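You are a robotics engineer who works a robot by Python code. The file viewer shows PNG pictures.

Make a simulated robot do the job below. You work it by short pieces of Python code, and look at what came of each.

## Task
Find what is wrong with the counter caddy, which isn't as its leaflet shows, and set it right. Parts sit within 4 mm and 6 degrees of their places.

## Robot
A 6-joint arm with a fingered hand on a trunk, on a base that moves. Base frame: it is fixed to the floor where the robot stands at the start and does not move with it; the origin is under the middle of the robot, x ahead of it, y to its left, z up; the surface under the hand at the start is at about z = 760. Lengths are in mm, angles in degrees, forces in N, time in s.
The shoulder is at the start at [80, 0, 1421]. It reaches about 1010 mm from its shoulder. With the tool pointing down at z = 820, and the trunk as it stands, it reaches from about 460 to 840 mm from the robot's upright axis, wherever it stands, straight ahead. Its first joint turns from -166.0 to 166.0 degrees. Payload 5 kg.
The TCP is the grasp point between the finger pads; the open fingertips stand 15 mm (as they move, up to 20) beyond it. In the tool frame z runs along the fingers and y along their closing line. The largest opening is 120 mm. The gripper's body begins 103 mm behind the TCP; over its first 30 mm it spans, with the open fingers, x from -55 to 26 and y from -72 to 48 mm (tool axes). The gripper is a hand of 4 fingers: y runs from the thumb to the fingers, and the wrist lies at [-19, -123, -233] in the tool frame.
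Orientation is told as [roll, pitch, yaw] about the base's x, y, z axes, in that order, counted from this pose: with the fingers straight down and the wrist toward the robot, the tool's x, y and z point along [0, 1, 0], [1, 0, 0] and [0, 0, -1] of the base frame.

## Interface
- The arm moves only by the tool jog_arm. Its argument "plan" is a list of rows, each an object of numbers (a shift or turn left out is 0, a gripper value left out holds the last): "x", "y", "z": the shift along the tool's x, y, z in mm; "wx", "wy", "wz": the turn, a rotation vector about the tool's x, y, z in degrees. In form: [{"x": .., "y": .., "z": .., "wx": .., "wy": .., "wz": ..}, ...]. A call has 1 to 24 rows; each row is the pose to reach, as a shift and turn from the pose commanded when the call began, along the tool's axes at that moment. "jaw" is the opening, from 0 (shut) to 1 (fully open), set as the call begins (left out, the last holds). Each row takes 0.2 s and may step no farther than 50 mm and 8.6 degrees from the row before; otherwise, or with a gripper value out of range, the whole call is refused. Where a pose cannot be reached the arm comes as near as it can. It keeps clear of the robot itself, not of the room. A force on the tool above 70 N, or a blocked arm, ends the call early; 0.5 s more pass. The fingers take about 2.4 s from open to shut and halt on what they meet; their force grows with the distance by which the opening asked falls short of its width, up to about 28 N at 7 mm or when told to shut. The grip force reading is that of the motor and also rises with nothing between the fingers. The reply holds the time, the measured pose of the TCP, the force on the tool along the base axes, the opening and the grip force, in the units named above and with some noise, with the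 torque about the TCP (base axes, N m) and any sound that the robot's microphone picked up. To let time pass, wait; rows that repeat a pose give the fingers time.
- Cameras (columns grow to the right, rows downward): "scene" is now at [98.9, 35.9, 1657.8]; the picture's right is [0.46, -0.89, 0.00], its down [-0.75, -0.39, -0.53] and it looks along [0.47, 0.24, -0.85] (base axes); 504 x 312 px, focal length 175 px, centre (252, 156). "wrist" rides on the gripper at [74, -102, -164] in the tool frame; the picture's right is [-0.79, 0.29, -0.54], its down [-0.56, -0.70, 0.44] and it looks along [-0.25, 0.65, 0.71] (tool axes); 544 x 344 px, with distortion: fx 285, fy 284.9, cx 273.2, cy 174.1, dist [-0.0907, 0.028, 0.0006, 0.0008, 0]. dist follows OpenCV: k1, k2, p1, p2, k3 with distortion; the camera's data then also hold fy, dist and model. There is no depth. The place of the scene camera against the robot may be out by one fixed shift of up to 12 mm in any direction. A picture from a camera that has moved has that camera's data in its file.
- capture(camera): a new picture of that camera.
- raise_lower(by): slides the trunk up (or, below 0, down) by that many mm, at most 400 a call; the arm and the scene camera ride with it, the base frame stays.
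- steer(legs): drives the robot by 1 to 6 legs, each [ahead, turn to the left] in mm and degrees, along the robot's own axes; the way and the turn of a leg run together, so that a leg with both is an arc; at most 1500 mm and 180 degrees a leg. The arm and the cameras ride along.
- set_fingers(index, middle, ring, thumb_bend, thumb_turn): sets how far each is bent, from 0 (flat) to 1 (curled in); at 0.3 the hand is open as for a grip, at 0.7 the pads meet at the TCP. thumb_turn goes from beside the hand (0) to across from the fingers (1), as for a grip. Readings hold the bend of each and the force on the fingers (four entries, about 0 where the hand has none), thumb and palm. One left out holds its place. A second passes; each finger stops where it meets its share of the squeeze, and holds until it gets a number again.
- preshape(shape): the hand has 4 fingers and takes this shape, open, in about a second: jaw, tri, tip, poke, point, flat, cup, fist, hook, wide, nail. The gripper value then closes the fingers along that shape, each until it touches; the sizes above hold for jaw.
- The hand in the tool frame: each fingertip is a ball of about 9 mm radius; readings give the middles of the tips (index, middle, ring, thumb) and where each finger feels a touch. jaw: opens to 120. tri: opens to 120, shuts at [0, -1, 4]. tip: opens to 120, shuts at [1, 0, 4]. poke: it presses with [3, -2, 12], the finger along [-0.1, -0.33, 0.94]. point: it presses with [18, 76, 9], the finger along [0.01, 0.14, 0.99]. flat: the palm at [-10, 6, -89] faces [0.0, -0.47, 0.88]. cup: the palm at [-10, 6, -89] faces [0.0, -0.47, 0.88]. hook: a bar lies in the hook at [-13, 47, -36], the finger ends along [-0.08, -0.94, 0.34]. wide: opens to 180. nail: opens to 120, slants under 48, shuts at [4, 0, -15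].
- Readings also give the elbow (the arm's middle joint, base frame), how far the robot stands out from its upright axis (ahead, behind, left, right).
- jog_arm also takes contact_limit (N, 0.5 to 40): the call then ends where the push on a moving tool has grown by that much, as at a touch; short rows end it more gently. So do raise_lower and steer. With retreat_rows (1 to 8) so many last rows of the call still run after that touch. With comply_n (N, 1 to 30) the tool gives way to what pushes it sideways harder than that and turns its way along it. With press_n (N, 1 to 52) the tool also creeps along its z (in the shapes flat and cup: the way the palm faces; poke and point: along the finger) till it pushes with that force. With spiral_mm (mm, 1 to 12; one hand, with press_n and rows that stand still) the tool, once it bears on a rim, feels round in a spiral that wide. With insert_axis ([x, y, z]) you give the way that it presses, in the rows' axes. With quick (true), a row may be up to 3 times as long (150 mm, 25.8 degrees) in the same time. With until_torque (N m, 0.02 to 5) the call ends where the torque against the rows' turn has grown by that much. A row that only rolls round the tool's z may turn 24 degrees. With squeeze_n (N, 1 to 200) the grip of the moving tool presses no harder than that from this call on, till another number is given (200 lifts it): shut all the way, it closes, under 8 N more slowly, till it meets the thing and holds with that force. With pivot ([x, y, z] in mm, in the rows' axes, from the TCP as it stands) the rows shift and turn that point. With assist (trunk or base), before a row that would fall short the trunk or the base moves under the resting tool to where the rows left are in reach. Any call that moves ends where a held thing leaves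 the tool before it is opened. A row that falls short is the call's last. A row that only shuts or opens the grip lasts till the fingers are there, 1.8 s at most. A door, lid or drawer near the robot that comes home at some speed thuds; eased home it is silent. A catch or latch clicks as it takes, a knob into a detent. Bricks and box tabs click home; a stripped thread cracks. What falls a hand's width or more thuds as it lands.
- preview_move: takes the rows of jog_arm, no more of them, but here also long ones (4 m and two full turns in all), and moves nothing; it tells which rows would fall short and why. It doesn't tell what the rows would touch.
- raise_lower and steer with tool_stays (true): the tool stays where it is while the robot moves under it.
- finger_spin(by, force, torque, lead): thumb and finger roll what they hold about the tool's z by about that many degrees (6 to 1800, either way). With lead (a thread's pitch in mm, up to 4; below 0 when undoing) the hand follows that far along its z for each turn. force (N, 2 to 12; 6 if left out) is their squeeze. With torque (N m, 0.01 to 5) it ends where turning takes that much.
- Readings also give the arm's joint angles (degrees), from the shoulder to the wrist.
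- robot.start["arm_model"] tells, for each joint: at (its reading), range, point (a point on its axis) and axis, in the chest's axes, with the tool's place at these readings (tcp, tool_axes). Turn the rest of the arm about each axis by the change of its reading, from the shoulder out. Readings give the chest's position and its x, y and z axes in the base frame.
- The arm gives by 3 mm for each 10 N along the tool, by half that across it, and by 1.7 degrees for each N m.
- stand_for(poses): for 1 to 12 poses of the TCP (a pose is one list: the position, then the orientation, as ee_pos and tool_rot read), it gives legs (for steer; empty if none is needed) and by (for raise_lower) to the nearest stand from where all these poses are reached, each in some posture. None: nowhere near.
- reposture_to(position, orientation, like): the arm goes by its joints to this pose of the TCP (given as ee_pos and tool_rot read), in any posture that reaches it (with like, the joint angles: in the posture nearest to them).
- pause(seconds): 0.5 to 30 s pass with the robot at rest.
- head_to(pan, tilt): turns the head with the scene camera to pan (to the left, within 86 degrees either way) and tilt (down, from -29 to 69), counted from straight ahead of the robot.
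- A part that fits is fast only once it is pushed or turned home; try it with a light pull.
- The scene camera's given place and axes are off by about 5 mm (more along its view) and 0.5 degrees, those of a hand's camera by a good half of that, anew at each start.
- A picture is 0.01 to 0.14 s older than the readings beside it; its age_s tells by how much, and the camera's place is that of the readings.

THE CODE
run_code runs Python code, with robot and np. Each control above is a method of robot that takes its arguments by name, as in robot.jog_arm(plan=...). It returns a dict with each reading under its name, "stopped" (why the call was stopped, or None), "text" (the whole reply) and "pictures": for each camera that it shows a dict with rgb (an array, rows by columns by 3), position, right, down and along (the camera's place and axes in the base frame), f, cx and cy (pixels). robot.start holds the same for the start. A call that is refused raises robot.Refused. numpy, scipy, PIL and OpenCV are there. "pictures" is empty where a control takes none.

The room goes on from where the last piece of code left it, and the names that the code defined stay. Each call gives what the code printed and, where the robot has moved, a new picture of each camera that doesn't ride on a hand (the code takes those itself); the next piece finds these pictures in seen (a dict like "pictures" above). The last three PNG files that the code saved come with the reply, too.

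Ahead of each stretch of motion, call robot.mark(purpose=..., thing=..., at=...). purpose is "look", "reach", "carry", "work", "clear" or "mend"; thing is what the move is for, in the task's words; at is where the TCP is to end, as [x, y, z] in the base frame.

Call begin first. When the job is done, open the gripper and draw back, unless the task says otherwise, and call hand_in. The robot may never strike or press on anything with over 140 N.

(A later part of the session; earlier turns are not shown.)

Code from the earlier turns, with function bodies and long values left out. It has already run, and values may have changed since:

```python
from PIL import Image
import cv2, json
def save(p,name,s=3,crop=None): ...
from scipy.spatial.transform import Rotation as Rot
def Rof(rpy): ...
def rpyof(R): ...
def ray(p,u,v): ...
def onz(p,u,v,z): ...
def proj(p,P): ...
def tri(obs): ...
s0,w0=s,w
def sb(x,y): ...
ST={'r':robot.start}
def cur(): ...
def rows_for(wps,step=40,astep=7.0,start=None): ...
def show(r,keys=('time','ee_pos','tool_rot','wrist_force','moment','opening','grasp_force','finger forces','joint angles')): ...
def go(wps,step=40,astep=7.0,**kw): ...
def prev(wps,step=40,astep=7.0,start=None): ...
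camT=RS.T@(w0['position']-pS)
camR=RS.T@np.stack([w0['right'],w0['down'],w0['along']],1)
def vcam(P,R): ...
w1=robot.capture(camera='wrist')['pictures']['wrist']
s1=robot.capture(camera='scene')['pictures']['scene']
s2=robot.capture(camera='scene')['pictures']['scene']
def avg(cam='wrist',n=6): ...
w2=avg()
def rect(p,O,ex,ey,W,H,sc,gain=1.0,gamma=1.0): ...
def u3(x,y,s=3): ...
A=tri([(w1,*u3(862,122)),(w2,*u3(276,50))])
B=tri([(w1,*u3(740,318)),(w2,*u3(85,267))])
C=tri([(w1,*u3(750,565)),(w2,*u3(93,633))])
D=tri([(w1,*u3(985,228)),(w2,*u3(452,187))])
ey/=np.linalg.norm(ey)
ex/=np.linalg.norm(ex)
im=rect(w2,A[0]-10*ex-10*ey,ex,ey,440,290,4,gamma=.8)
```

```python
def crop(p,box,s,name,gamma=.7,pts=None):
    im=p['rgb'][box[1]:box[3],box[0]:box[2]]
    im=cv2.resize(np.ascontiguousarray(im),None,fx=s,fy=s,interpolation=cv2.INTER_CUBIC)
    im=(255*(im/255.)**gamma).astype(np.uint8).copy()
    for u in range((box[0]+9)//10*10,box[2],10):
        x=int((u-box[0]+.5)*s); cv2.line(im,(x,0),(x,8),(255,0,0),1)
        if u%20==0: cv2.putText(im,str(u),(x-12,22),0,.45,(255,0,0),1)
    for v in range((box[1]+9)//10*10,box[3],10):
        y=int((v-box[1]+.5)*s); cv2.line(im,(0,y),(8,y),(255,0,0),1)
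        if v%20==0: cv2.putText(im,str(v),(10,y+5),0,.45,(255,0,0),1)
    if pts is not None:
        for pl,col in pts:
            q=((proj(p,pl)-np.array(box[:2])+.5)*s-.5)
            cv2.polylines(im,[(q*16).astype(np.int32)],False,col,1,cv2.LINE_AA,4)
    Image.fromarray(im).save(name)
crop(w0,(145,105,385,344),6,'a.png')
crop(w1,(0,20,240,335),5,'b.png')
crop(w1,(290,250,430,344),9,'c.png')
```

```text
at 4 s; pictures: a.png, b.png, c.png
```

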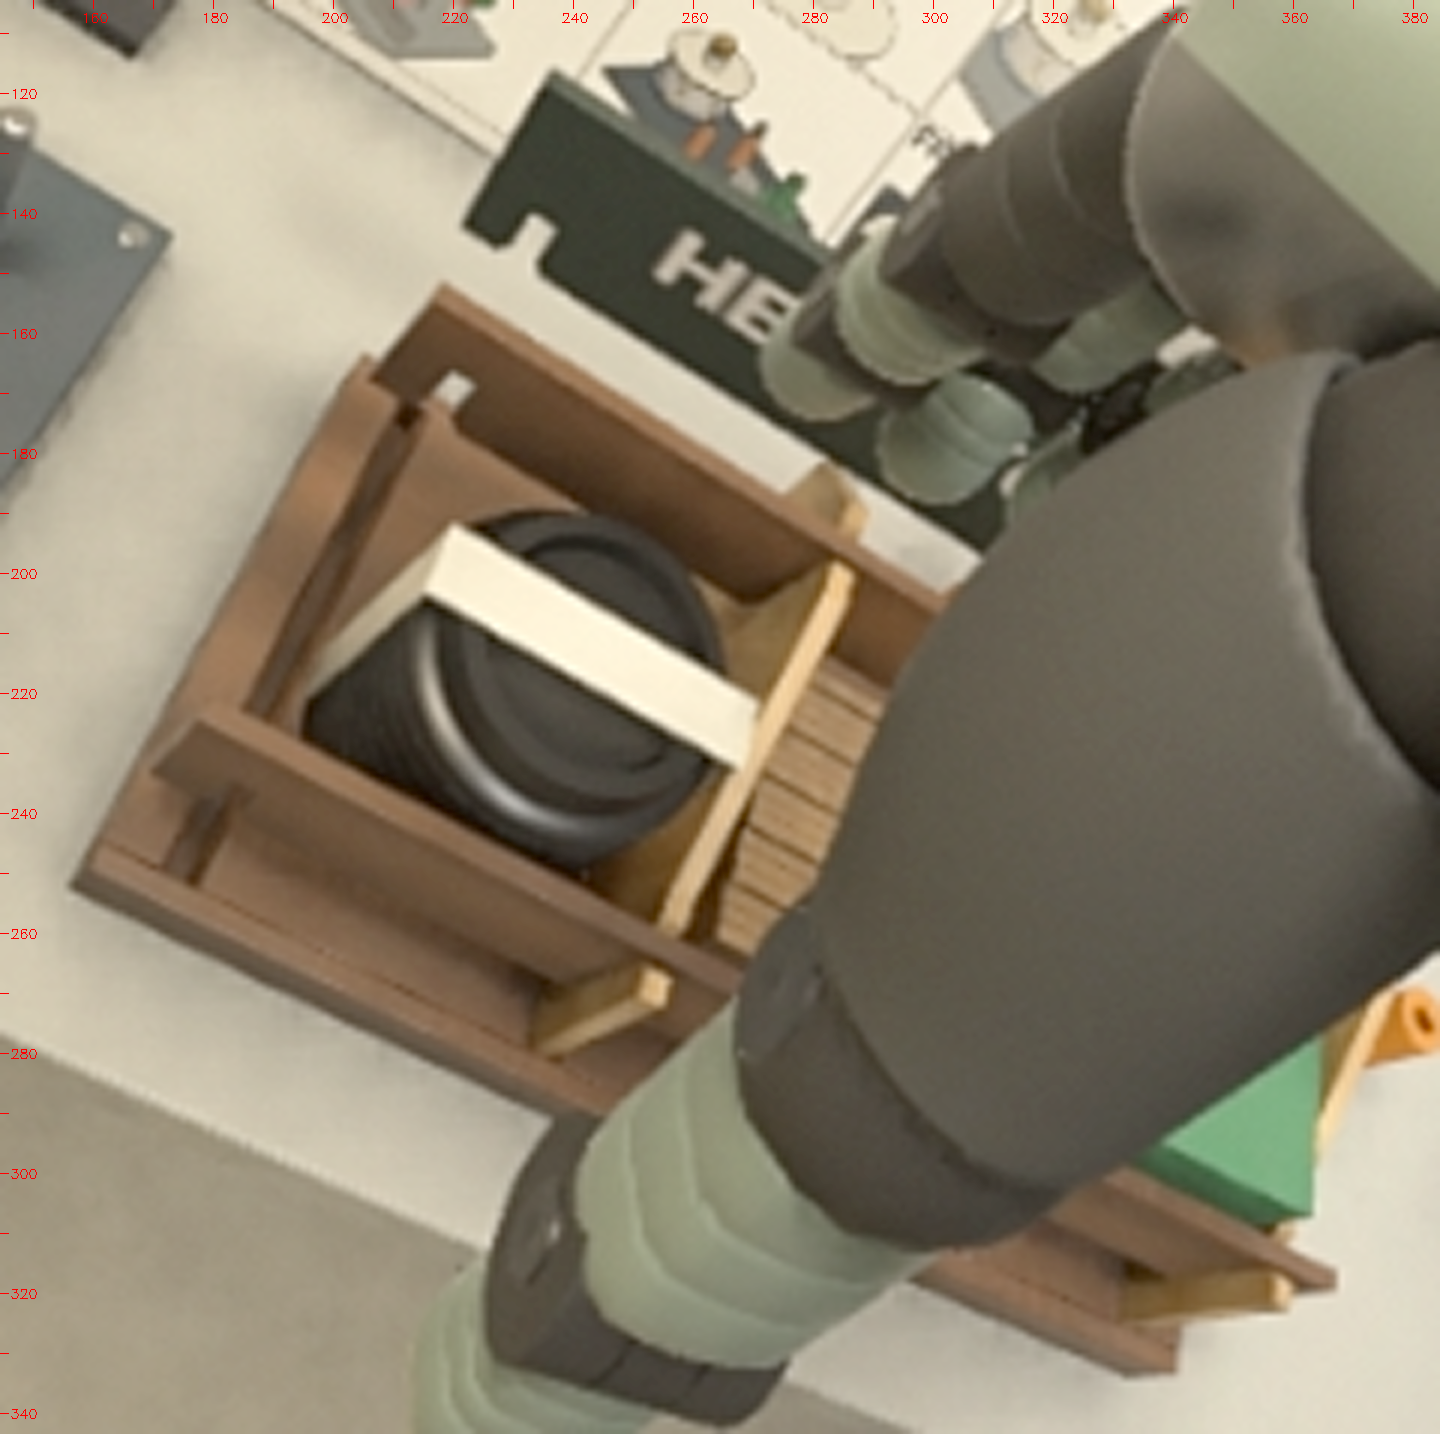

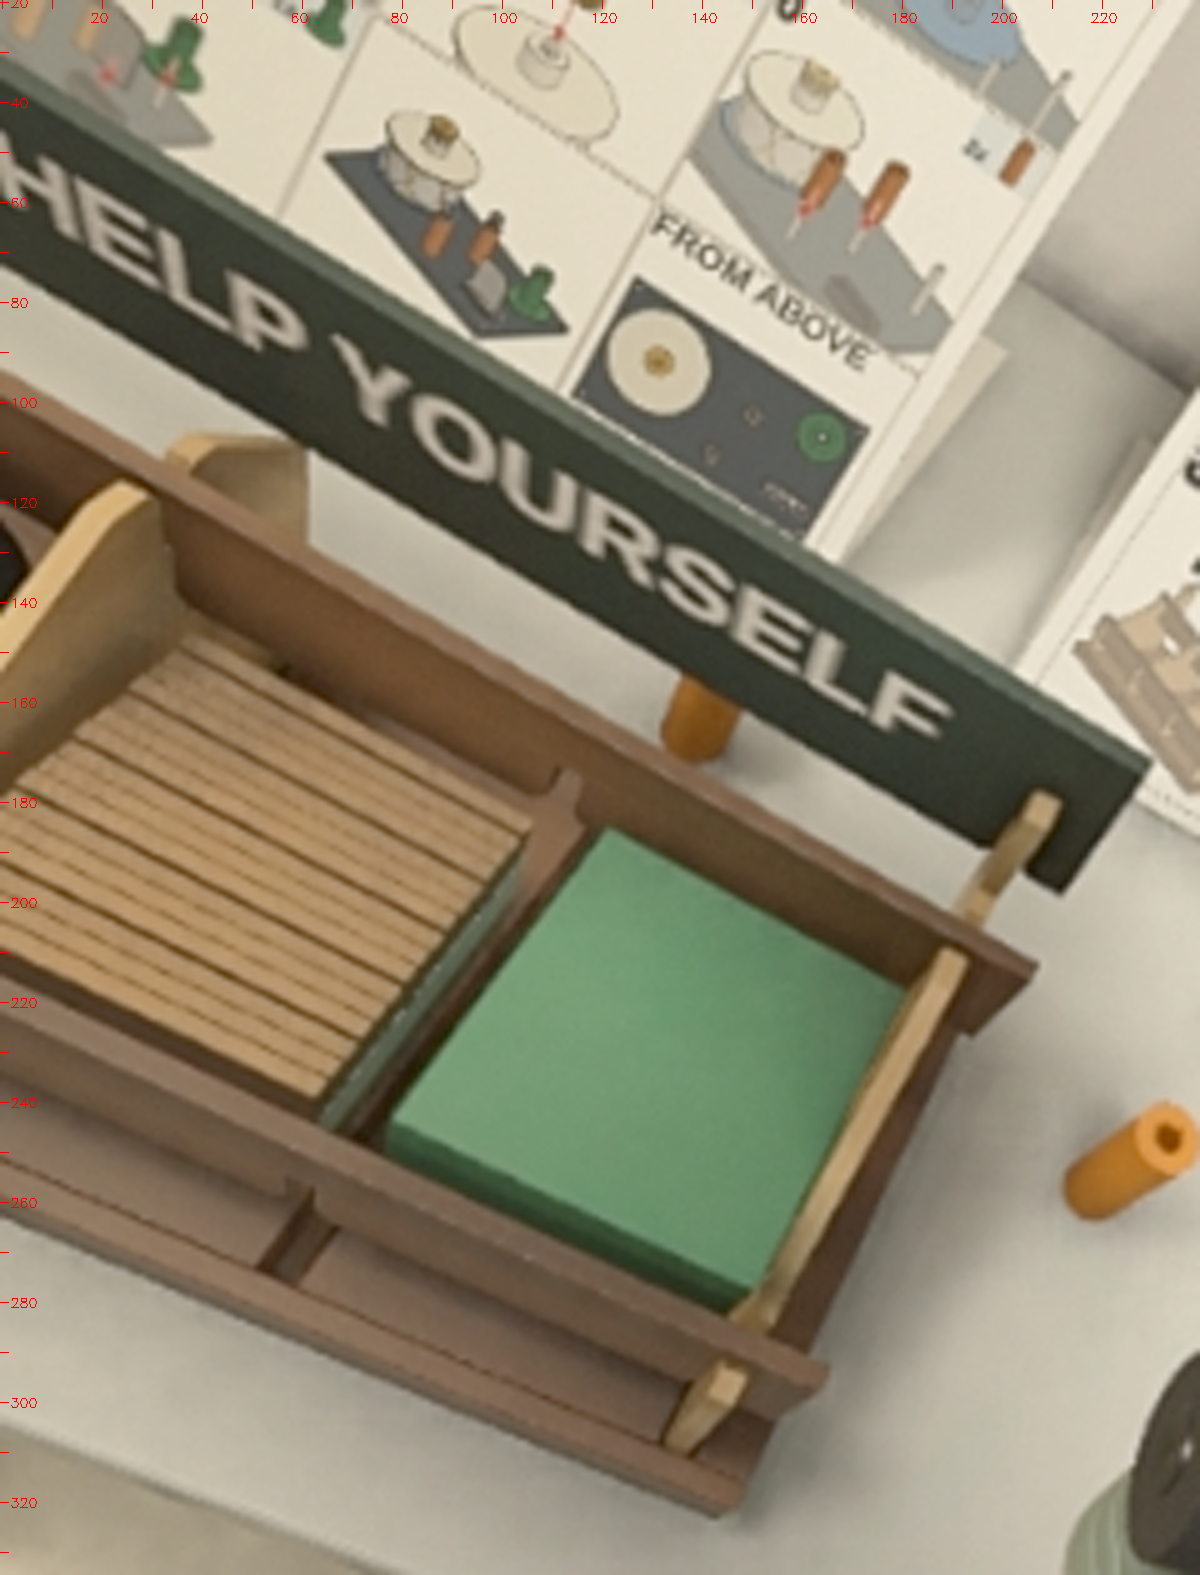

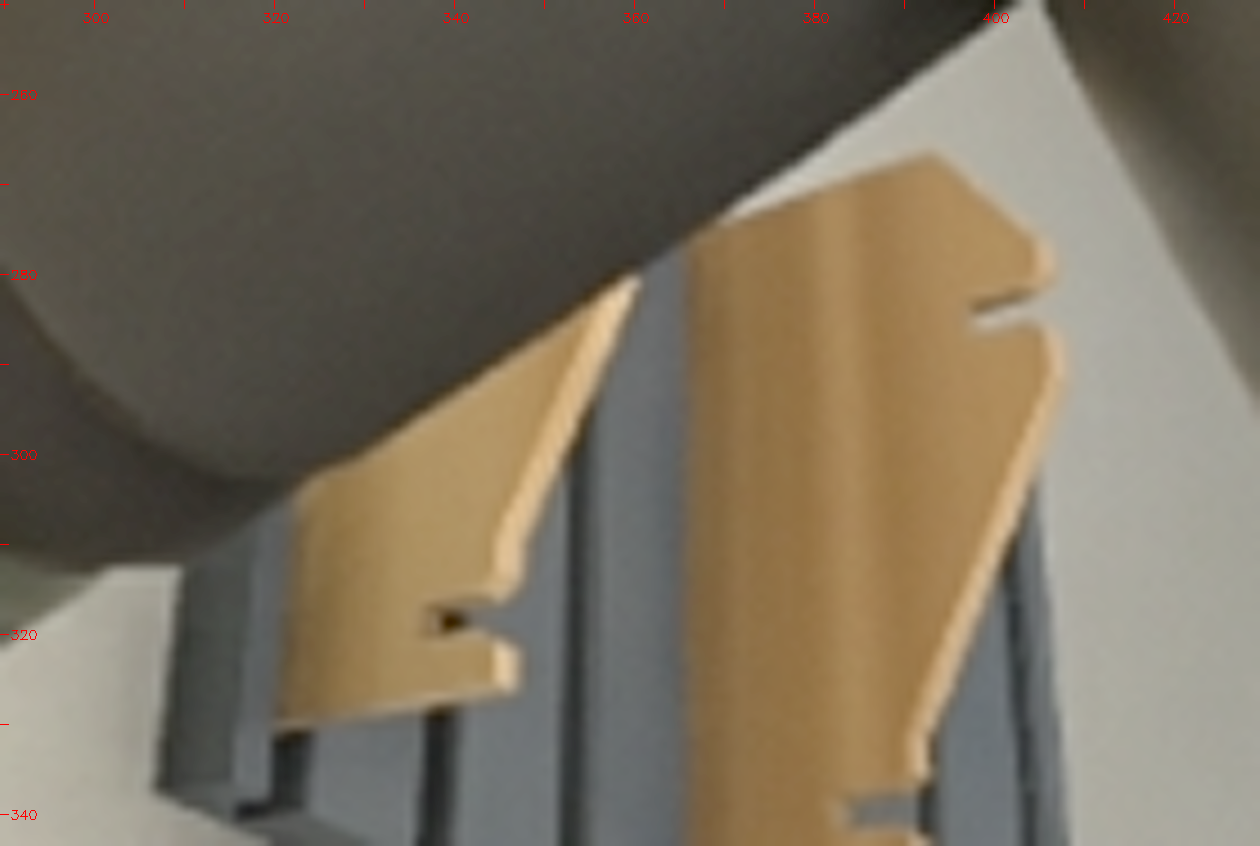

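```python
from scipy.optimize import least_squares
def cp(x,y,x0,y0,s): return (x0+(x+.5)/s-.5,y0+(y+.5)/s-.5)
c0=lambda x,y:cp(x,y,145,105,6); c1=lambda x,y:cp(x,y,0,20,5)
M=dict(cx=515,cy=468,psi=4.3,L=170,t=6.5,aS=70,zS=915,hS=45,aB=50,zB=865,hR=36,aF=-55,zF=825,Lb=178,Wb=82,zb=778,z0=760,LS=170)
def W(m,a,b,z):
    c,s_=np.cos(np.radians(m['psi'])),np.sin(np.radians(m['psi']))
    return np.array([m['cx']+c*a-s_*b,m['cy']+s_*a+c*b,z])
OB=[(w0,c0(548,85),lambda m:(m['aS']-m['t']/2,m['LS'],m['zS'])),
(w0,c0(557,70),lambda m:(m['aS']+m['t']/2,m['LS'],m['zS'])),
(w0,c0(462,225),lambda m:(m['aS']-m['t']/2,m['LS'],m['zS']-m['hS'])),
(w0,c0(445,284),lambda m:(m['aB']+m['t']/2,m['L'],m['zB'])),
(w0,c0(436,298),lambda m:(m['aB']-m['t']/2,m['L'],m['zB'])),
(w0,c0(372,378),lambda m:(m['aB']-m['t']/2,m['L'],m['zB']-m['hR'])),
(w0,c0(200,722),lambda m:(m['aF']-m['t']/2,m['L'],m['zF'])),
(w0,c0(152,768),lambda m:(m['aF']-m['t']/2,m['L'],m['zF']-m['hR'])),
(w0,c0(1336,1270),lambda m:(m['aF']+m['t']/2,-m['L'],m['zF'])),
(w0,c0(1335,1290),lambda m:(m['aF']-m['t']/2,-m['L'],m['zF'])),
(w0,c0(70,886),lambda m:(-m['Wb'],m['Lb'],m['z0'])),
(w0,c0(364,354),lambda m:(m['Wb'],m['Lb'],m['zb'])),
(w0,c0(1128,1376),lambda m:(-m['Wb'],-m['Lb'],m['z0'])),
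(w0,c0(1176,1371),lambda m:(-m['Wb'],-m['Lb'],m['zb'])),
(w1,c1(1152,762),lambda m:(m['aS']+m['t']/2,-m['LS'],m['zS'])),
(w1,c1(1140,780),lambda m:(m['aS']-m['t']/2,-m['LS'],m['zS'])),
(w1,c1(1062,894),lambda m:(m['aS']-m['t']/2,-m['LS'],m['zS']-m['hS'])),
(w1,c1(1040,965),lambda m:(m['aB']+m['t']/2,-m['L'],m['zB'])),
(w1,c1(1030,982),lambda m:(m['aB']-m['t']/2,-m['L'],m['zB'])),
(w1,c1(972,1037),lambda m:(m['aB']-m['t']/2,-m['L'],m['zB']-m['hR'])),
(w1,c1(830,1370),lambda m:(m['aF']+m['t']/2,-m['L'],m['zF'])),
(w1,c1(818,1392),lambda m:(m['aF']-m['t']/2,-m['L'],m['zF'])),
(w1,c1(780,1418),lambda m:(m['aF']-m['t']/2,-m['L'],m['zF']-m['hR'])),
(w1,c1(720,1518),lambda m:(-m['Wb'],-m['Lb'],m['z0'])),
(w1,c1(738,1508),lambda m:(-m['Wb'],-m['Lb'],m['zb']))]
ks=list(M)
def res(x):
    m=dict(zip(ks,x)); return np.concatenate([proj(p,W(m,*f(m)))[0]-uv for p,uv,f in OB])
r=least_squares(res,[M[k] for k in ks]); M=dict(zip(ks,r.x))
print({k:round(v,1) for k,v in M.items()}); print(res(r.x).reshape(-1,2).T)
```

```text
{'cx': np.float64(515.0), 'cy': np.float64(476.2), 'psi': np.float64(3.3), 'L': np.float64(166.8), 't': np.float64(5.9), 'aS': np.float64(99.9), 'zS': np.float64(894.4), 'hS': np.float64(61.3), 'aB': np.float64(42.4), 'zB': np.float64(871.7), 'hR': np.float64(38.0), 'aF': np.float64(-59.8), 'zF': np.float64(843.6), 'Lb': np.float64(169.0), 'Wb': np.float64(80.0), 'zb': np.float64(785.9), 'z0': np.float64(765.2), 'LS': np.float64(168.7)}
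[[ 0.8  0.6 -2.  -0.1 -0.1  0.3  0.3 -0.  -0.2 -0.2 -1.  -0.8  0.4  0.7
   0.9  1.9 -0.9  0.2  0.5  1.2  0.3  0.4 -0.8 -1.4 -1.3]
 [ 1.3  1.3 -0.1  0.8  1.4  0.6 -1.   0.2 -0.4  0.  -1.5 -0.4 -0.4 -0.1
   0.8  0.2 -2.5 -0.6 -0.3 -0.4 -0.3  0.4  0.8 -0.1 -0. ]]
at 4 s; pictures: none, as the robot has not moved
```

```python
AM=robot.start['arm_model']
def fk(q,chest=(-0.4,0.9,1420.8),pts=False):
    T=np.eye(4);out=[]
    for i in range(7):
        if i==2: continue
        a=np.array(AM['axis'][i]);a=a/np.linalg.norm(a);p=np.array(AM['point'][i])
        out.append((T@np.r_[p,1])[:3]+chest)
        Rm=Rot.from_rotvec(a*np.radians(q[i]-AM['at'][i])).as_matrix()
        Ti=np.eye(4);Ti[:3,:3]=Rm;Ti[:3,3]=p-Rm@p;T=T@Ti
    P=(T@np.r_[AM['tcp'],1])[:3]+chest; R=T[:3,:3]@np.array(AM['tool_axes']).T
    return (P,R,out) if pts else (P,R)
idx=[0,1,3,4,5,6];lo=np.array(AM['range'])[idx,0];hi=np.array(AM['range'])[idx,1]
def ik(P,R,q0,chest=(-0.4,0.9,1420.8)):
    if np.shape(R)==(3,): R=Rof(R)
    def f(x):
        q=np.zeros(7);q[idx]=x;p,r=fk(q,chest)
        return np.r_[p-P,300*Rot.from_matrix(r@R.T).as_rotvec()]
    s=least_squares(f,np.clip(np.array(q0)[idx],lo+.1,hi-.1),bounds=(lo,hi));q=np.zeros(7);q[idx]=s.x
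    return q,np.linalg.norm(s.fun)
q=ST['r']['joint angles'];print(fk(q)[0],ST['r']['ee_pos'])
for n,P,R in [('sign',(585,480,915),(0,0,3)),('signup',(585,480,1000),(0,0,3)),('back',(557,478,858),(0,0,3)),('front',(455,472,835),(0,0,3)),
 ('rack7',(620,-210,810),(0,0,-87)),('rack7up',(620,-210,950),(0,0,-87)),('rack5',(550,-130,800),(0,0,-87)),('rack7+',(620,-210,810),(0,0,93)),
 ('p1+',(680,30,850),(0,0,93)),('p1+up',(680,30,1000),(0,0,93)),('p4+',(690,-90,850),(0,0,93)),('end+',(540,630,860),(0,0,93)),('div+',(550,430,860),(0,0,93)),('div+up',(550,430,1000),(0,0,93)),
 ('p1-',(680,30,850),(0,0,-87)),('end-',(540,630,860),(0,0,-87)),('div-',(550,430,860),(0,0,-87))]:
    az=np.degrees(np.arctan2(P[1],P[0]-80)); rel=R[2]-az
    qq,e=ik(np.array(P),R,[-az,30,0,90,rel*.4,-80,-rel]);print(n,qq,round(e,1))
ps=[robot.capture(camera='wrist') for _ in range(5)]
for r_ in ps: print(r_.get('ee_pos'),r_.get('tool_rot'),r_['pictures']['wrist']['position'],np.round(r_['pictures']['wrist']['along'],4).tolist())
print(ps[0]['text'])
```

```text
[ 619.1   27.5 1020.7] [618.8, 27.1, 1020.9]
sign [-49.8  33.2   0.   71.2 -26.6 -78.4  46.1] 0.0
signup [-49.8  36.4   0.   80.1 -26.  -89.3  40.7] 0.0
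back [-51.8  29.3   0.   68.3 -28.2 -73.2  51.1] 0.0
front [-60.3  19.3   0.   80.3 -31.1 -79.2  57.7] 0.0
rack7 [  9.8  20.7   0.   73.9 -36.  -86.1  76.9] 0.0
rack7up [   9.8   24.     0.    92.7  -37.2 -103.9   63.8] 0.0
rack5 [  1.2   9.1   0.   88.7 -37.  -93.8  82. ] 0.0
rack7+ [  30.4   54.6    0.    11.9   30.1  -88.6 -130.1] 5.0
p1+ [   8.4   40.8    0.    46.4   36.3  -94.6 -100.8] 0.0
p1+up [   8.4   42.2    0.    69.1   40.1 -113.6  -85.5] 0.0
p4+ [  18.5   57.8    0.    11.9   34.1  -86.  -118.9] 0.1
end+ [-46.5  59.1   0.   11.9  35.2 -47.2 -65. ] 20.4
div+ [-31.8  30.8   0.   66.   32.5 -78.9 -62.5] 0.0
div+up [-31.8  34.9   0.   82.7  32.1 -96.6 -51.4] 0.0
p1- [ -14.7   32.7    0.    61.1  -36.8 -100.1   97.1] 0.0
end- [-59.7  63.2   0.   11.9 -19.5 -90.  146.8] 133.3
div- [-51.1  59.6   0.   11.9 -24.  -97.1 140.1] 22.1
None None [ 446.4   83.9 1115.9] [0.9335, -0.1589, -0.3213]
None None [ 446.4   83.9 1115.9] [0.9335, -0.1589, -0.3213]
None None [ 446.4   83.9 1115.9] [0.9335, -0.1589, -0.3213]
None None [ 446.4   83.9 1115.9] [0.9335, -0.1589, -0.3213]
None None [ 446.4   83.9 1115.9] [0.9335, -0.1589, -0.3213]
taken
at 4 s; pictures: none, as the robot has not moved
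```

```python
robot.mark(purpose='reach',thing='sign of the counter caddy',at=[585,478,905])
r=robot.preshape(shape='tri'); ST['r']=r; show(r); print(r['fingertips'],r['bend'])
r=go([((600,200,1020),(0,-14,5)),((575,420,1005),(0,0,3.3))],jaw=0.4); print(r['fingertips'],r['bend'])
w3=avg(); s3=avg('scene'); w3['r']=r
save(w3,'a.png',3)
```

```text
stopped: None | time=5.2 ee_pos=[618.6, 27.2, 1021.0] tool_rot=[-0.3, -28.1, 5.8] wrist_force=[0.0, 0.7, 0.2] moment=[0.0, -0.02, -0.02] opening=118.6 grasp_force=0.0 finger forces=[0.1, 0.0, 0.0, 0.0, 0.0, 0.0] joint angles=[2.3, -2.7, 0.0, 126.3, 8.3, -59.0, -7.8]
[[10.2, 67.5, 3.9], [-11.3, 68.8, 4.8], [-32.9, -8.4, -63.1], [-0.3, -70.2, 2.1]] [0.31, 0.3, 0.94, 0.3, 0.97]
stopped: None | time=7.9 ee_pos=[569.2, 420.3, 1005.9] tool_rot=[-0.1, 0.1, 3.5] wrist_force=[0.3, -0.8, -1.1] moment=[0.02, 0.02, 0.0] opening=48.5 grasp_force=0.1 finger forces=[0.0, 0.1, 0.0, 0.0, 0.0, 0.0] joint angles=[-46.9, 29.4, 0.0, 94.0, -24.5, -94.4, 35.1]
[[10.4, 33.7, 4.6], [-10.8, 33.2, 4.8], [-32.5, -9.3, -66.9], [0.3, -33.4, 3.2]] [0.54, 0.54, 0.95, 0.53, 1.0]
at 8 s; pictures: scene, a.png
```

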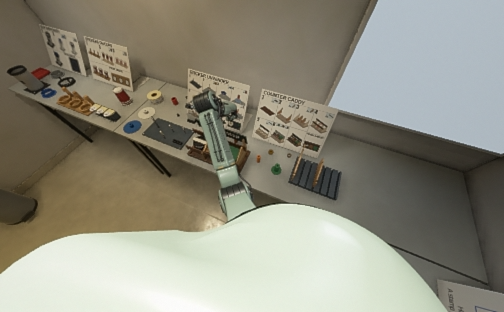

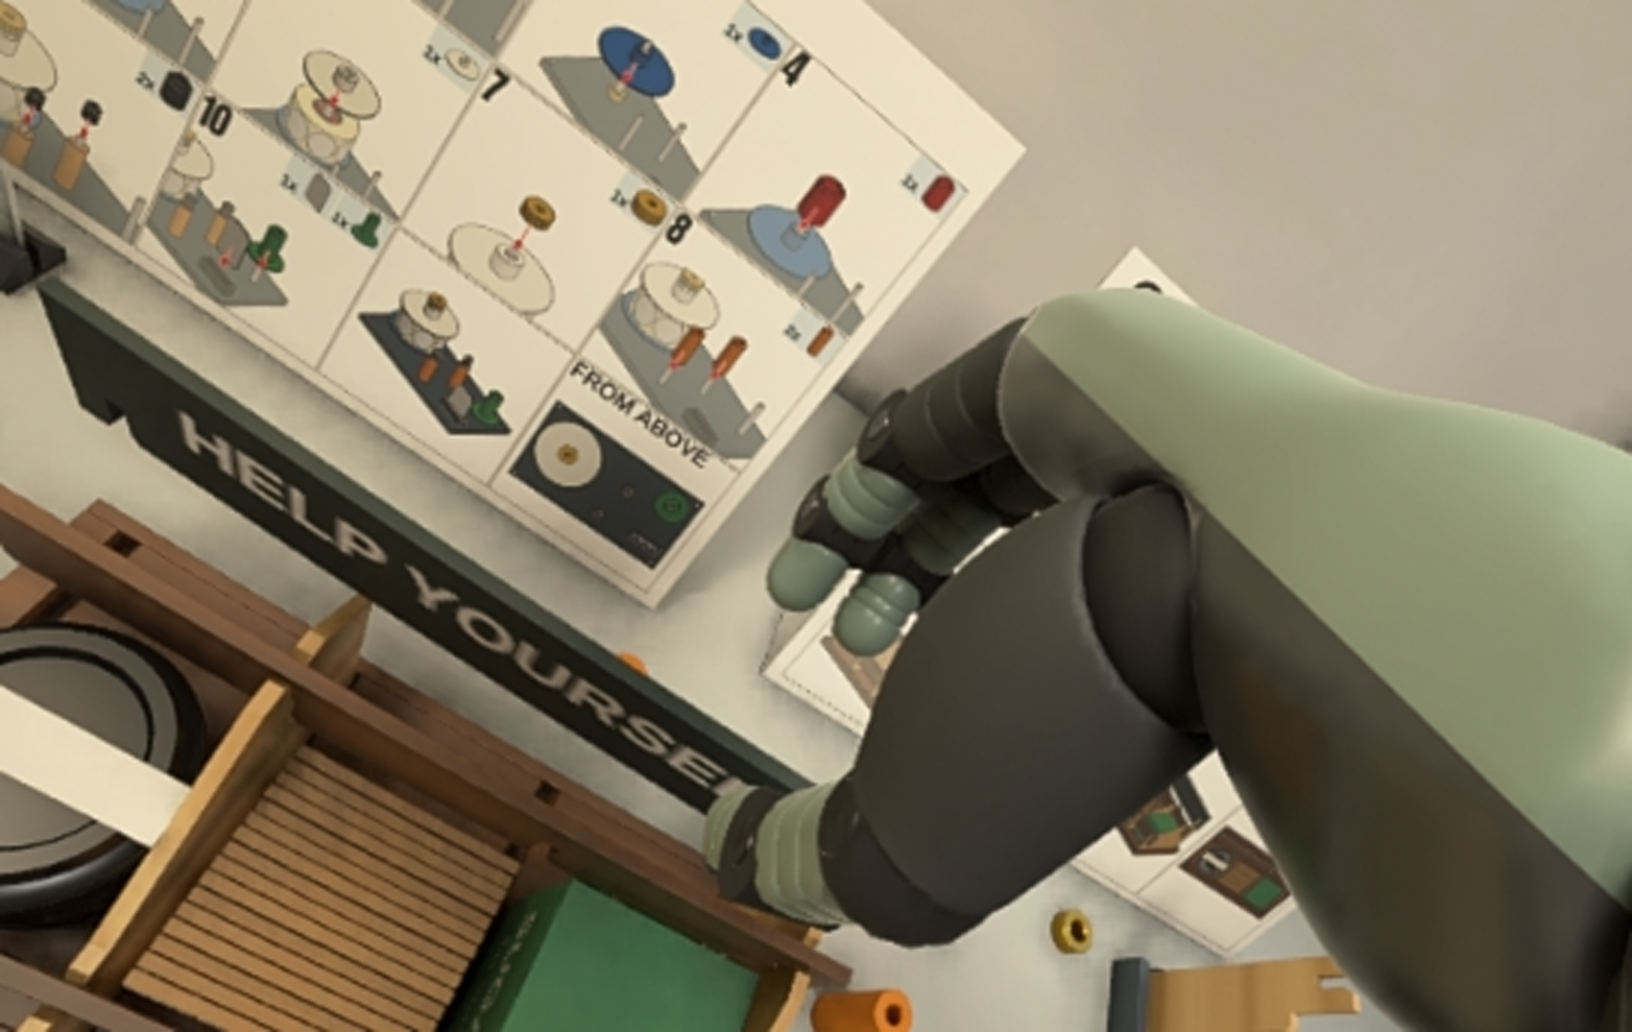

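```python
for pl in ([{'x':0}],[{'x':1000}],[{'y':1000}],[{'z':100}]):
    r=robot.preview_move(plan=pl); print([k for k in r.keys()]); print(r['text'])
print(ST['r']['text'])
crop(w3,(0,80,300,344),5,'a.png')
```

```text
['stopped', 'text', 'every row is in reach', 'fingertips at the last pose, as now bent (base frame)', 'pictures']
every row is in reach
fingertips at the last pose, as now bent (base frame): [[606.0, 435.0, 1001.0], [607.0, 413.0, 1001.0], [566.0, 389.0, 1072.0], [539.0, 420.0, 1003.0]]
['stopped', 'text', 'would fall short', 'fingertips at the last pose, as now bent (base frame)', 'pictures']
would fall short: row 1 (row 1: the arm is stretched; short by 756.0 mm and 0.0 degrees; no clear posture reaches the last pose from here; with assist the robot looks for a place from which the rows are in reach)
fingertips at the last pose, as now bent (base frame): [[544.0, 1433.0, 1002.0], [545.0, 1411.0, 1002.0], [505.0, 1387.0, 1073.0], [478.0, 1418.0, 1004.0]]
['stopped', 'text', 'would fall short', 'fingertips at the last pose, as now bent (base frame)', 'pictures']
would fall short: row 1 (row 1: the arm is stretched; short by 768.0 mm and 0.0 degrees; no clear posture reaches the last pose from here; with assist the robot looks for a place from which the rows are in reach)
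fingertips at the last pose, as now bent (base frame): [[1604.0, 497.0, 1000.0], [1605.0, 475.0, 1000.0], [1565.0, 450.0, 1071.0], [1537.0, 482.0, 1002.0]]
['stopped', 'text', 'every row is in reach', 'fingertips at the last pose, as now bent (base frame)', 'pictures']
every row is in reach
fingertips at the last pose, as now bent (base frame): [[605.0, 435.0, 901.0], [607.0, 413.0, 901.0], [566.0, 389.0, 972.0], [539.0, 420.0, 903.0]]
time: 7.9
ee_pos: [569.2, 420.3, 1005.9]
tool_rot: [-0.1, 0.1, 3.5]
wrist_force: [0.3, -0.8, -1.1]
moment: [0.02, 0.02, 0.0]
opening: 48.5
grasp_force: 0.1
shape: tri
bend: [0.54, 0.54, 0.95, 0.53, 1.0]
finger forces: [0.0, 0.1, 0.0, 0.0, 0.0, 0.0]
fingertips: [[10.4, 33.7, 4.6], [-10.8, 33.2, 4.8], [-32.5, -9.3, -66.9], [0.3, -33.4, 3.2]]
joint angles: [-46.9, 29.4, 0.0, 94.0, -24.5, -94.4, 35.1]
elbow: [238.5, 168.8, 1085.7]
joints allow a turn about the tool's z of: [50.0, -150.0]
trunk travel left (down, up): [-700.0, 140.0]
robot x, y, heading: [2.1, -5.7, 0.1]
stands out: [648.0, 296.0, 504.0, 338.0]
chest position: [0.2, 0.5, 1420.9]
chest axes: [[1.0, 0.0, -0.0001], [0.0, 1.0, -0.0008], [0.0001, 0.0008, 1.0]]
head pan, tilt: [27.3, 57.8]
at 8 s; pictures: scene, a.png
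```

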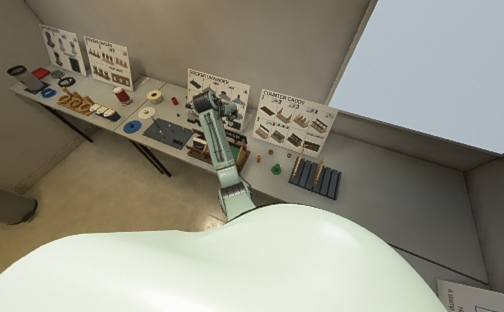

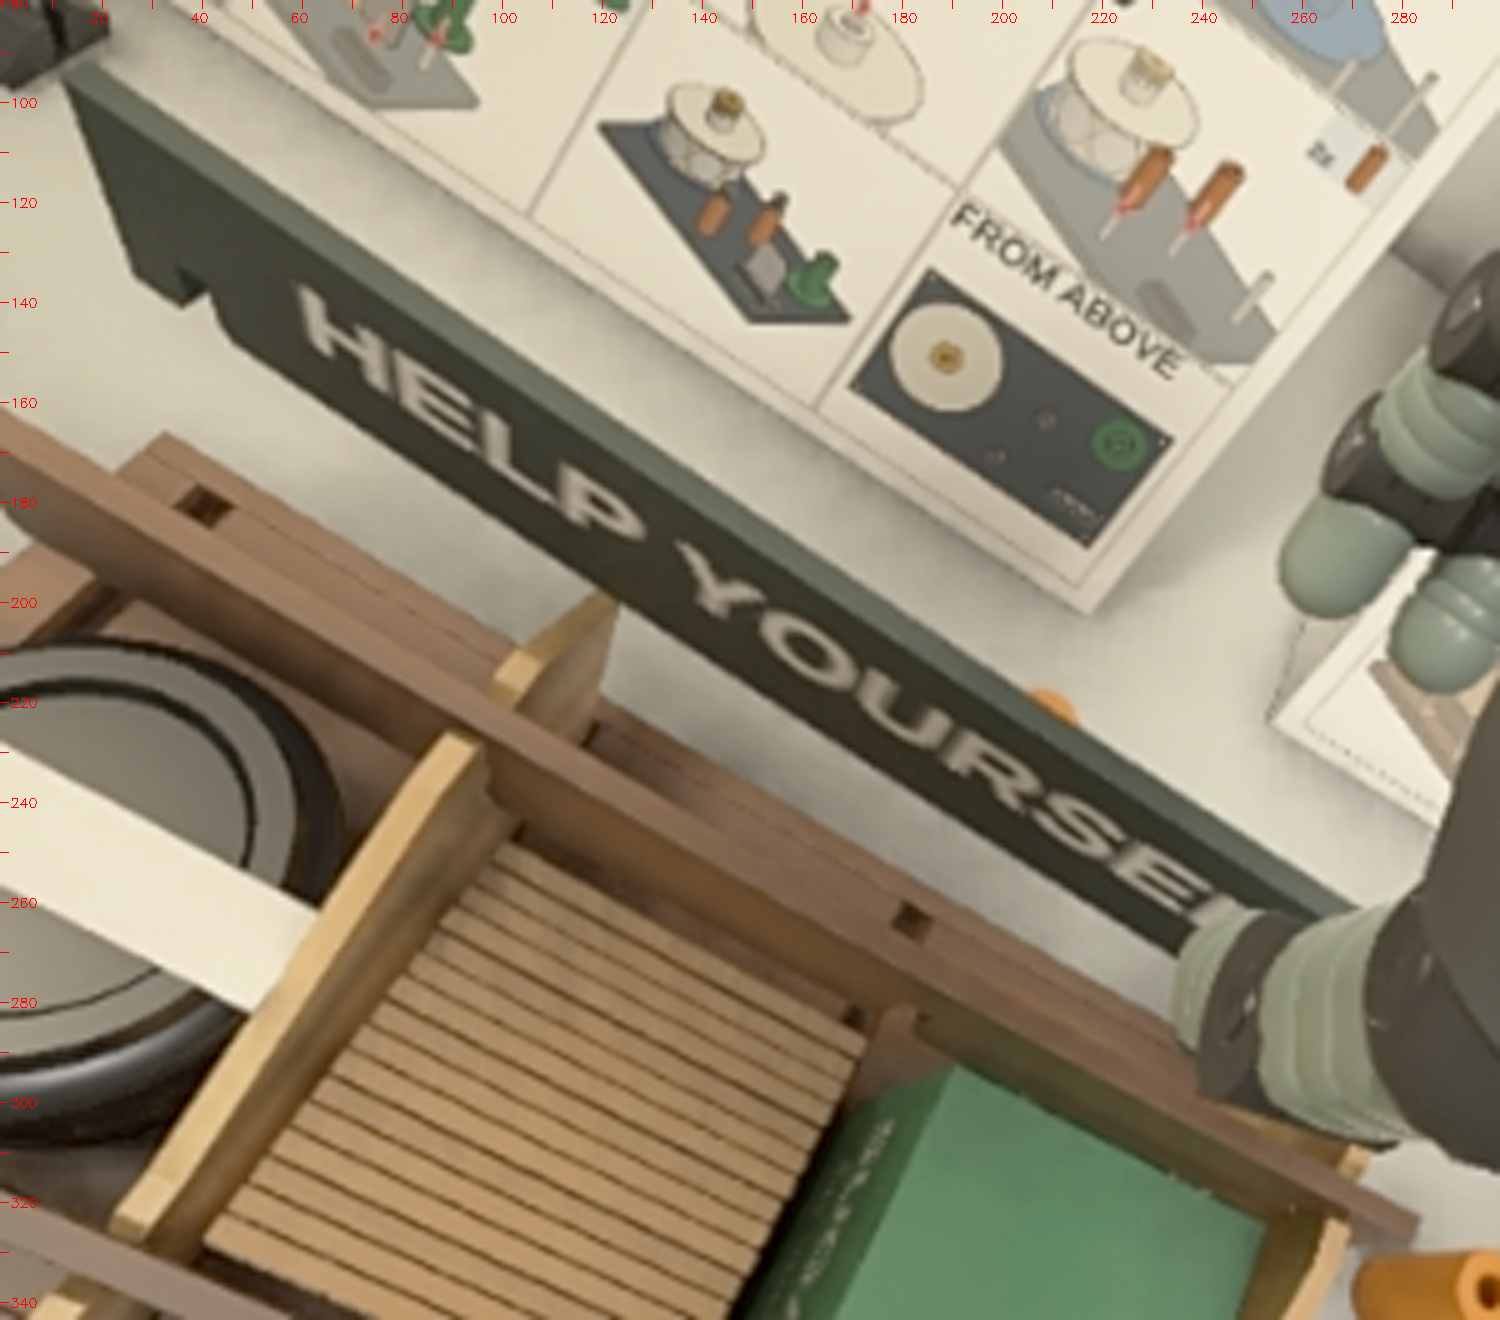

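```python
def toolpose_from_cam(p):
    Rc=np.stack([p['right'],p['down'],p['along']],1); U,_,Vt=np.linalg.svd(Rc); Rc=U@Vt
    U,_,Vt=np.linalg.svd(camR); R=Rc@(U@Vt).T
    return p['position']-R@camT,R
for p in(w0,w1,w2,w3):
    P,R=toolpose_from_cam(p);print(P,np.round(rpyof(R),2).tolist())
sift=cv2.SIFT_create(contrastThreshold=0.015)
def feats(p):
    g=cv2.cvtColor(cv2.resize(p['rgb'],None,fx=3,fy=3,interpolation=cv2.INTER_CUBIC),cv2.COLOR_RGB2GRAY)
    k,d=sift.detectAndCompute(g,None); return np.array([[(q.pt[0]+.5)/3-.5,(q.pt[1]+.5)/3-.5] for q in k]),d
V=[w0,w1,w2,w3];F=[feats(p) for p in V]
def match(i,j,th=3):
    m=cv2.BFMatcher().knnMatch(F[i][1],F[j][1],k=2);out=[]
    for a,b in m:
        if a.distance<.75*b.distance:
            u,v=F[i][0][a.queryIdx],F[j][0][a.trainIdx]
            if np.linalg.norm(u-v)<3: continue
            P,e=tri([(V[i],*u),(V[j],*v)])
            if e[0]<th and 740<P[2]<1100 and 350<P[0]<950: out.append((i,j,u,v,P,e[0]))
    return out
MT=[]
for i in range(4):
    for j in range(i+1,4):
        o=match(i,j,6);MT+=o;print(i,j,len(o),np.median([x[5] for x in o]) if o else None)
```

```text
[ 393.3  596.2 1019.8] [0.0, 0.0, -0.1]
[ 481.3  291.  1028.2] [0.39, -3.88, 0.13]
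[ 618.9   28.2 1019.6] [-0.06, -28.13, 5.9]
[ 567.5  419.9 1005.1] [-0.12, 0.2, 3.56]
0 1 102 0.24838936263371744
0 2 0 None
0 3 225 0.5952898052887303
1 2 144 1.5776802328570025
1 3 316 0.17854165288154528
2 3 8 2.0530880296915957
at 8 s; pictures: none, as the robot has not moved
```

```python
def corr(p,x):
    Rc=np.stack([p['right'],p['down'],p['along']],1); U,_,Vt=np.linalg.svd(Rc); Rc=U@Vt
    R2=Rc@Rot.from_rotvec(np.radians(x[3:6])).as_matrix()
    q=dict(p);q.update(position=p['position']+Rc@np.array(x[:3]),right=R2[:,0],down=R2[:,1],along=R2[:,2]);return q
K=np.array([[285.0,0,273.2],[0,284.9,174.1],[0,0,1]])
def und(uv): 
    n=cv2.undistortPointsIter(np.array(uv,float).reshape(-1,1,2),K,np.array(w0['dist']),None,None,(3,30,1e-8)).reshape(-1,2); return np.c_[n,np.ones(len(n))]
def epi(MT,VV):
    out=[]
    for (i,j),(a,b) in MT.items():
        pi,pj=VV[i],VV[j]
        di=a@np.stack([pi['right'],pi['down'],pi['along']]);dj=b@np.stack([pj['right'],pj['down'],pj['along']])
        t=pj['position']-pi['position'];t=t/np.linalg.norm(t)
        ni=np.cross(t,di);nj=np.cross(t,dj)
        out.append(285*np.sum(ni*dj,1)/np.sqrt((ni**2).sum(1)+(nj**2).sum(1)))
    return out
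def group(MT):
    G={}
    for i,j,u,v,P,e in MT: G.setdefault((i,j),[[],[]]);G[i,j][0].append(u);G[i,j][1].append(v)
    return {k:(und(a),und(b)) for k,(a,b) in G.items()}
G=group(MT)
def f(x): return np.r_[np.concatenate(epi(G,[corr(p,x) for p in V])),x[:3]/3*2,x[3:]/.3*2]
r=least_squares(f,np.zeros(6),loss='soft_l1',f_scale=.4);print(np.round(r.x,2).tolist())
for x in(np.zeros(6),r.x): print([(k,round(np.median(e),2),round(np.median(abs(e-np.median(e))),2)) for k,e in zip(G,epi(G,[corr(p,x) for p in V]))])
XC=r.x
```

```text
[1.44, -0.43, -10.84, -0.24, -0.04, 0.2]
[((0, 1), np.float64(-0.18), np.float64(0.15)), ((0, 3), np.float64(-0.53), np.float64(0.14)), ((1, 2), np.float64(1.41), np.float64(0.12)), ((1, 3), np.float64(0.13), np.float64(0.12)), ((2, 3), np.float64(1.76), np.float64(0.18))]
[((0, 1), np.float64(0.14), np.float64(0.17)), ((0, 3), np.float64(-0.07), np.float64(0.14)), ((1, 2), np.float64(0.01), np.float64(0.13)), ((1, 3), np.float64(-0.02), np.float64(0.13)), ((2, 3), np.float64(0.18), np.float64(0.15))]
at 8 s; pictures: none, as the robot has not moved
```

```python
def f(x):
    VV=[corr(corr(p,x[:6]),x[6+6*i:12+6*i]) for i,p in enumerate(V)]
    pv=x[6:].reshape(-1,6)
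    return np.r_[np.concatenate(epi(G,VV)),x[:3]/2*1,x[3:6]/.25*1,(pv[:,:3]/.7).ravel(),(pv[:,3:]/.12).ravel()]
r=least_squares(f,np.zeros(30),loss='soft_l1',f_scale=.5);print(np.round(r.x.reshape(-1,6),2).tolist())
XC=r.x[:6]; VC=[corr(corr(p,r.x[:6]),r.x[6+6*i:12+6*i]) for i,p in enumerate(V)]
rr=w3['r'];P,R=np.array(rr['ee_pos']),Rof(rr['tool_rot'])
def circ(p,C,rad):
    d=C-p['position'];d/=np.linalg.norm(d);a=np.cross(d,[0,0,1]);a/=np.linalg.norm(a);b=np.cross(d,a)
    return [C+rad*(a*np.cos(t)+b*np.sin(t)) for t in np.linspace(0,2*np.pi,30)]
P2,R2=toolpose_from_cam(w3)
pts=[(circ(w3,P2+R2@np.array(t),9),(255,0,0)) for t in rr['fingertips']]+[(circ(w3,P+R@np.array(t),9),(0,0,255)) for t in rr['fingertips']]
crop(w3,(220,160,330,320),8,'a.png',pts=pts)
```

```text
[[0.36, -0.31, -1.35, 0.08, 0.01, -0.15], [-0.0, 0.05, 0.22, -0.04, -0.04, -0.02], [1.47, -0.03, -0.25, 0.04, 0.02, -0.05], [-0.19, 0.2, -0.12, -0.05, -0.03, 0.01], [-0.14, -0.3, 0.03, 0.13, 0.08, 0.03]]
at 8 s; pictures: a.png
```

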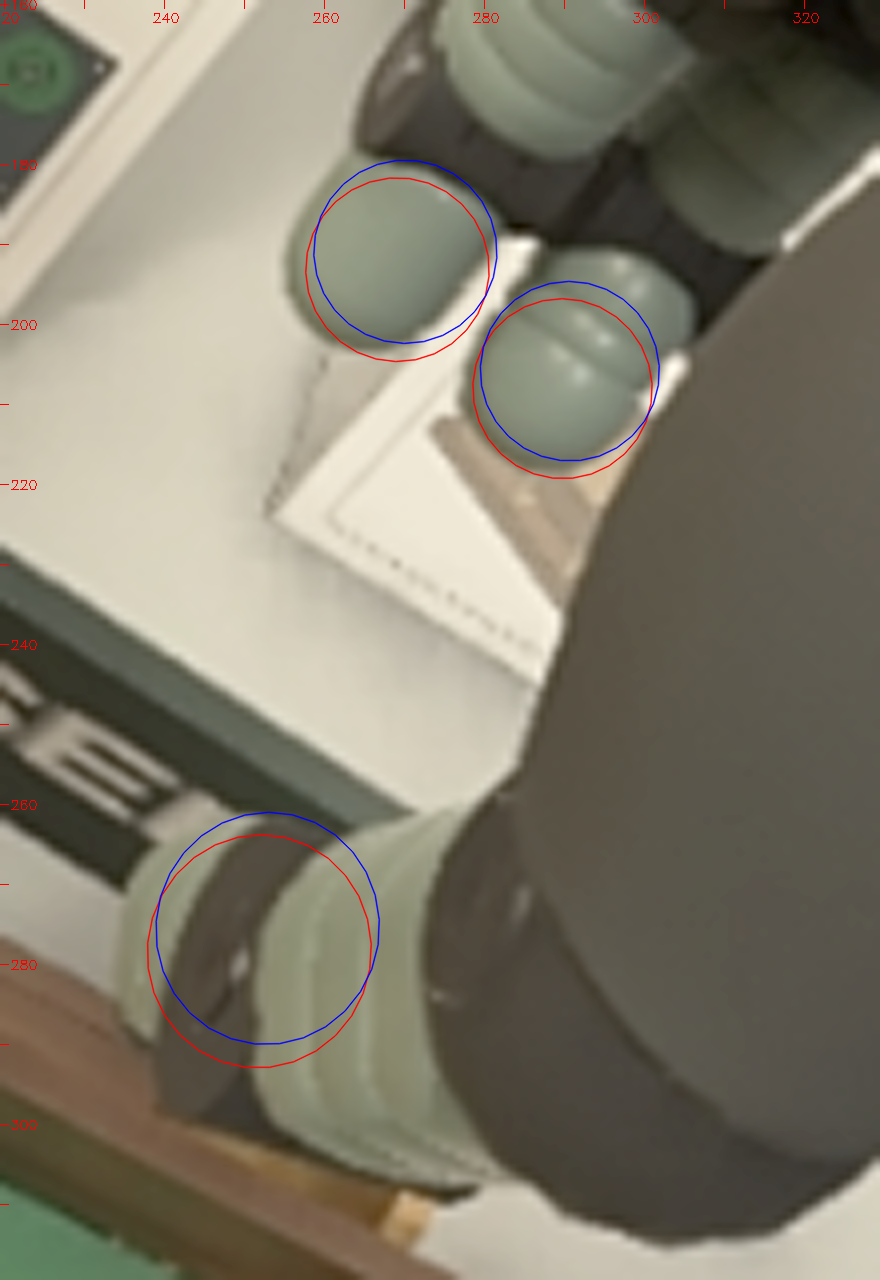

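```python
a0,a1,a2,a3=VC
c3=lambda x,y:cp(x,y,0,80,5)
rep={id(w0):a0,id(w1):a1}
OB2=[(rep[id(p)],uv,f) for p,uv,f in OB]
OB2+=[(a3,c3(62,88),lambda m:(m['aS']-m['t']/2,m['LS'],m['zS'])),
(a3,c3(83,60),lambda m:(m['aS']+m['t']/2,m['LS'],m['zS'])),
(a3,c3(137,275),lambda m:(m['aS']-m['t']/2,m['LS'],m['zS']-m['hS'])),
(a3,c3(166,431),lambda m:(m['Wb'],m['Lb'],m['zb'])),
(a3,c3(1421,1220),lambda m:(m['aB']+m['t']/2,-m['L'],m['zB'])),
(a3,c3(1410,1243),lambda m:(m['aB']-m['t']/2,-m['L'],m['zB']))]
def res(x):
    m=dict(zip(ks,x)); return np.concatenate([proj(p,W(m,*f(m)))[0]-uv for p,uv,f in OB2])
r=least_squares(res,[M[k] for k in ks],loss='soft_l1'); M=dict(zip(ks,r.x))
print({k:float(round(v,1)) for k,v in M.items()}); print(res(r.x).reshape(-1,2).T)
def Lc(P,m=None):
    m=m or M
    c,s_=np.cos(np.radians(m['psi'])),np.sin(np.radians(m['psi']));d=np.array(P)-[m['cx'],m['cy'],0]
    return np.array([c*d[0]+s_*d[1],-s_*d[0]+c*d[1],d[2]])
def T(n,*o):
    P,e=tri(list(o));print(n,Lc(P),np.round(e,1),P);return P
T('signTLf',(a0,*c0(548,85)),(a3,*c3(62,88)))
T('signBLf',(a0,*c0(462,225)),(a3,*c3(137,275)))
T('H tl',(a0,*c0(686,230)),(a3,*c3(298,283)))
T('Y tl',(a1,*c1(328,335)),(a3,*c3(676,540)))
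T('S/E',(a1,*c1(818,632)),(a3,*c3(1195,892)))
T('napkin BL',(a1,*c1(606,827)),(a3,*c3(955,1066)))
T('sleeve BR',(a1,*c1(532,824)),(a3,*c3(868,1040)))
T('sleeve BL',(a1,*c1(190,633)),(a3,*c3(505,843)))
T('sleeve FL',(a0,*c0(716,940)),(a3,*c3(203,1245)))
T('div top',(a0,*c0(848,570)),(a1,*c1(135,488)),(a3,*c3(463,738)))
T('div front top',(a0,*c0(672,928)),(a3,*c3(130,1225)))
T('div back',(a0,*c0(828,462)),(a1,*c1(300,438)))
T('div back2',(a0,*c0(852,522)),(a1,*c1(178,460)),(a3,*c3(508,685)))
```

```text
{'cx': 516.3, 'cy': 476.9, 'psi': 3.8, 'L': 167.4, 't': 5.2, 'aS': 81.6, 'zS': 914.4, 'hS': 60.6, 'aB': 33.4, 'zB': 882.7, 'hR': 35.9, 'aF': -62.3, 'zF': 845.5, 'Lb': 167.9, 'Wb': 82.8, 'zb': 784.1, 'z0': 768.4, 'LS': 169.3}
[[ 2.1  1.8 -1.7 -0.2 -0.1  0.5 -0.5 -0.4  0.4  0.4 -0.7 -0.5  0.6 -1.1
   2.3  3.5 -0.5  0.2  0.7  1.6 -0.4 -0.1 -0.8 -3.2 -4.   0.5  1.5 -6.7
  -2.2 -0.1  0.9]
 [ 0.5  0.7  0.3  1.2  1.5  0.4 -0.2  0.5  0.  -0.   0.1 -0.9 -0.4  0.1
   2.   1.3 -0.8  0.3  0.2 -0.2 -0.5 -0.4 -0.2 -0.9 -0.4 -1.2  1.2 -0.3
  -1.2 -0.4 -0.3]]
signTLf [ 80.4 171.5 910.8] [0.8 0.8] [585.2 653.3 910.8]
signBLf [ 84.1 166.8 850.6] [0.1 0.1] [589.2 648.9 850.6]
H tl [ 78.3 124.9 899.4] [0.1 0.1] [586.2 606.7 899.4]
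Y tl [ 71.1  42.1 907.5] [0.3 0.3] [584.4 523.6 907.5]
S/E [ 64.2 -79.6 913. ] [2. 2.] [585.6 401.7 913. ]
napkin BL [ 25.5 -62.5 859.6] [0.1 0.1] [545.8 416.3 859.6]
sleeve BR [ 25.5 -46.3 843.7] [0.3 0.3] [544.9 432.4 843.7]
sleeve BL [ 24.6  38.2 846.6] [0.3 0.3] [538.3 516.7 846.6]
sleeve FL [-54.   38.6 843.4] [0.3 0.3] [459.8 511.9 843.4]
div top [ 27.3  51.8 884.8] [0.3 0.1 0.4] [540.1 530.4 884.8]
div front top [-55.7  49.9 842.4] [0.1 0.1] [457.4 523.  842.4]
div back [ 77.5  51.8 857.9] [0.7 0.7] [590.2 533.7 857.9]
div back2 [ 40.9  52.6 882.5] [1.3 0.9 0.6] [553.6 532.1 882.5]
at 8 s; pictures: none, as the robot has not moved
```

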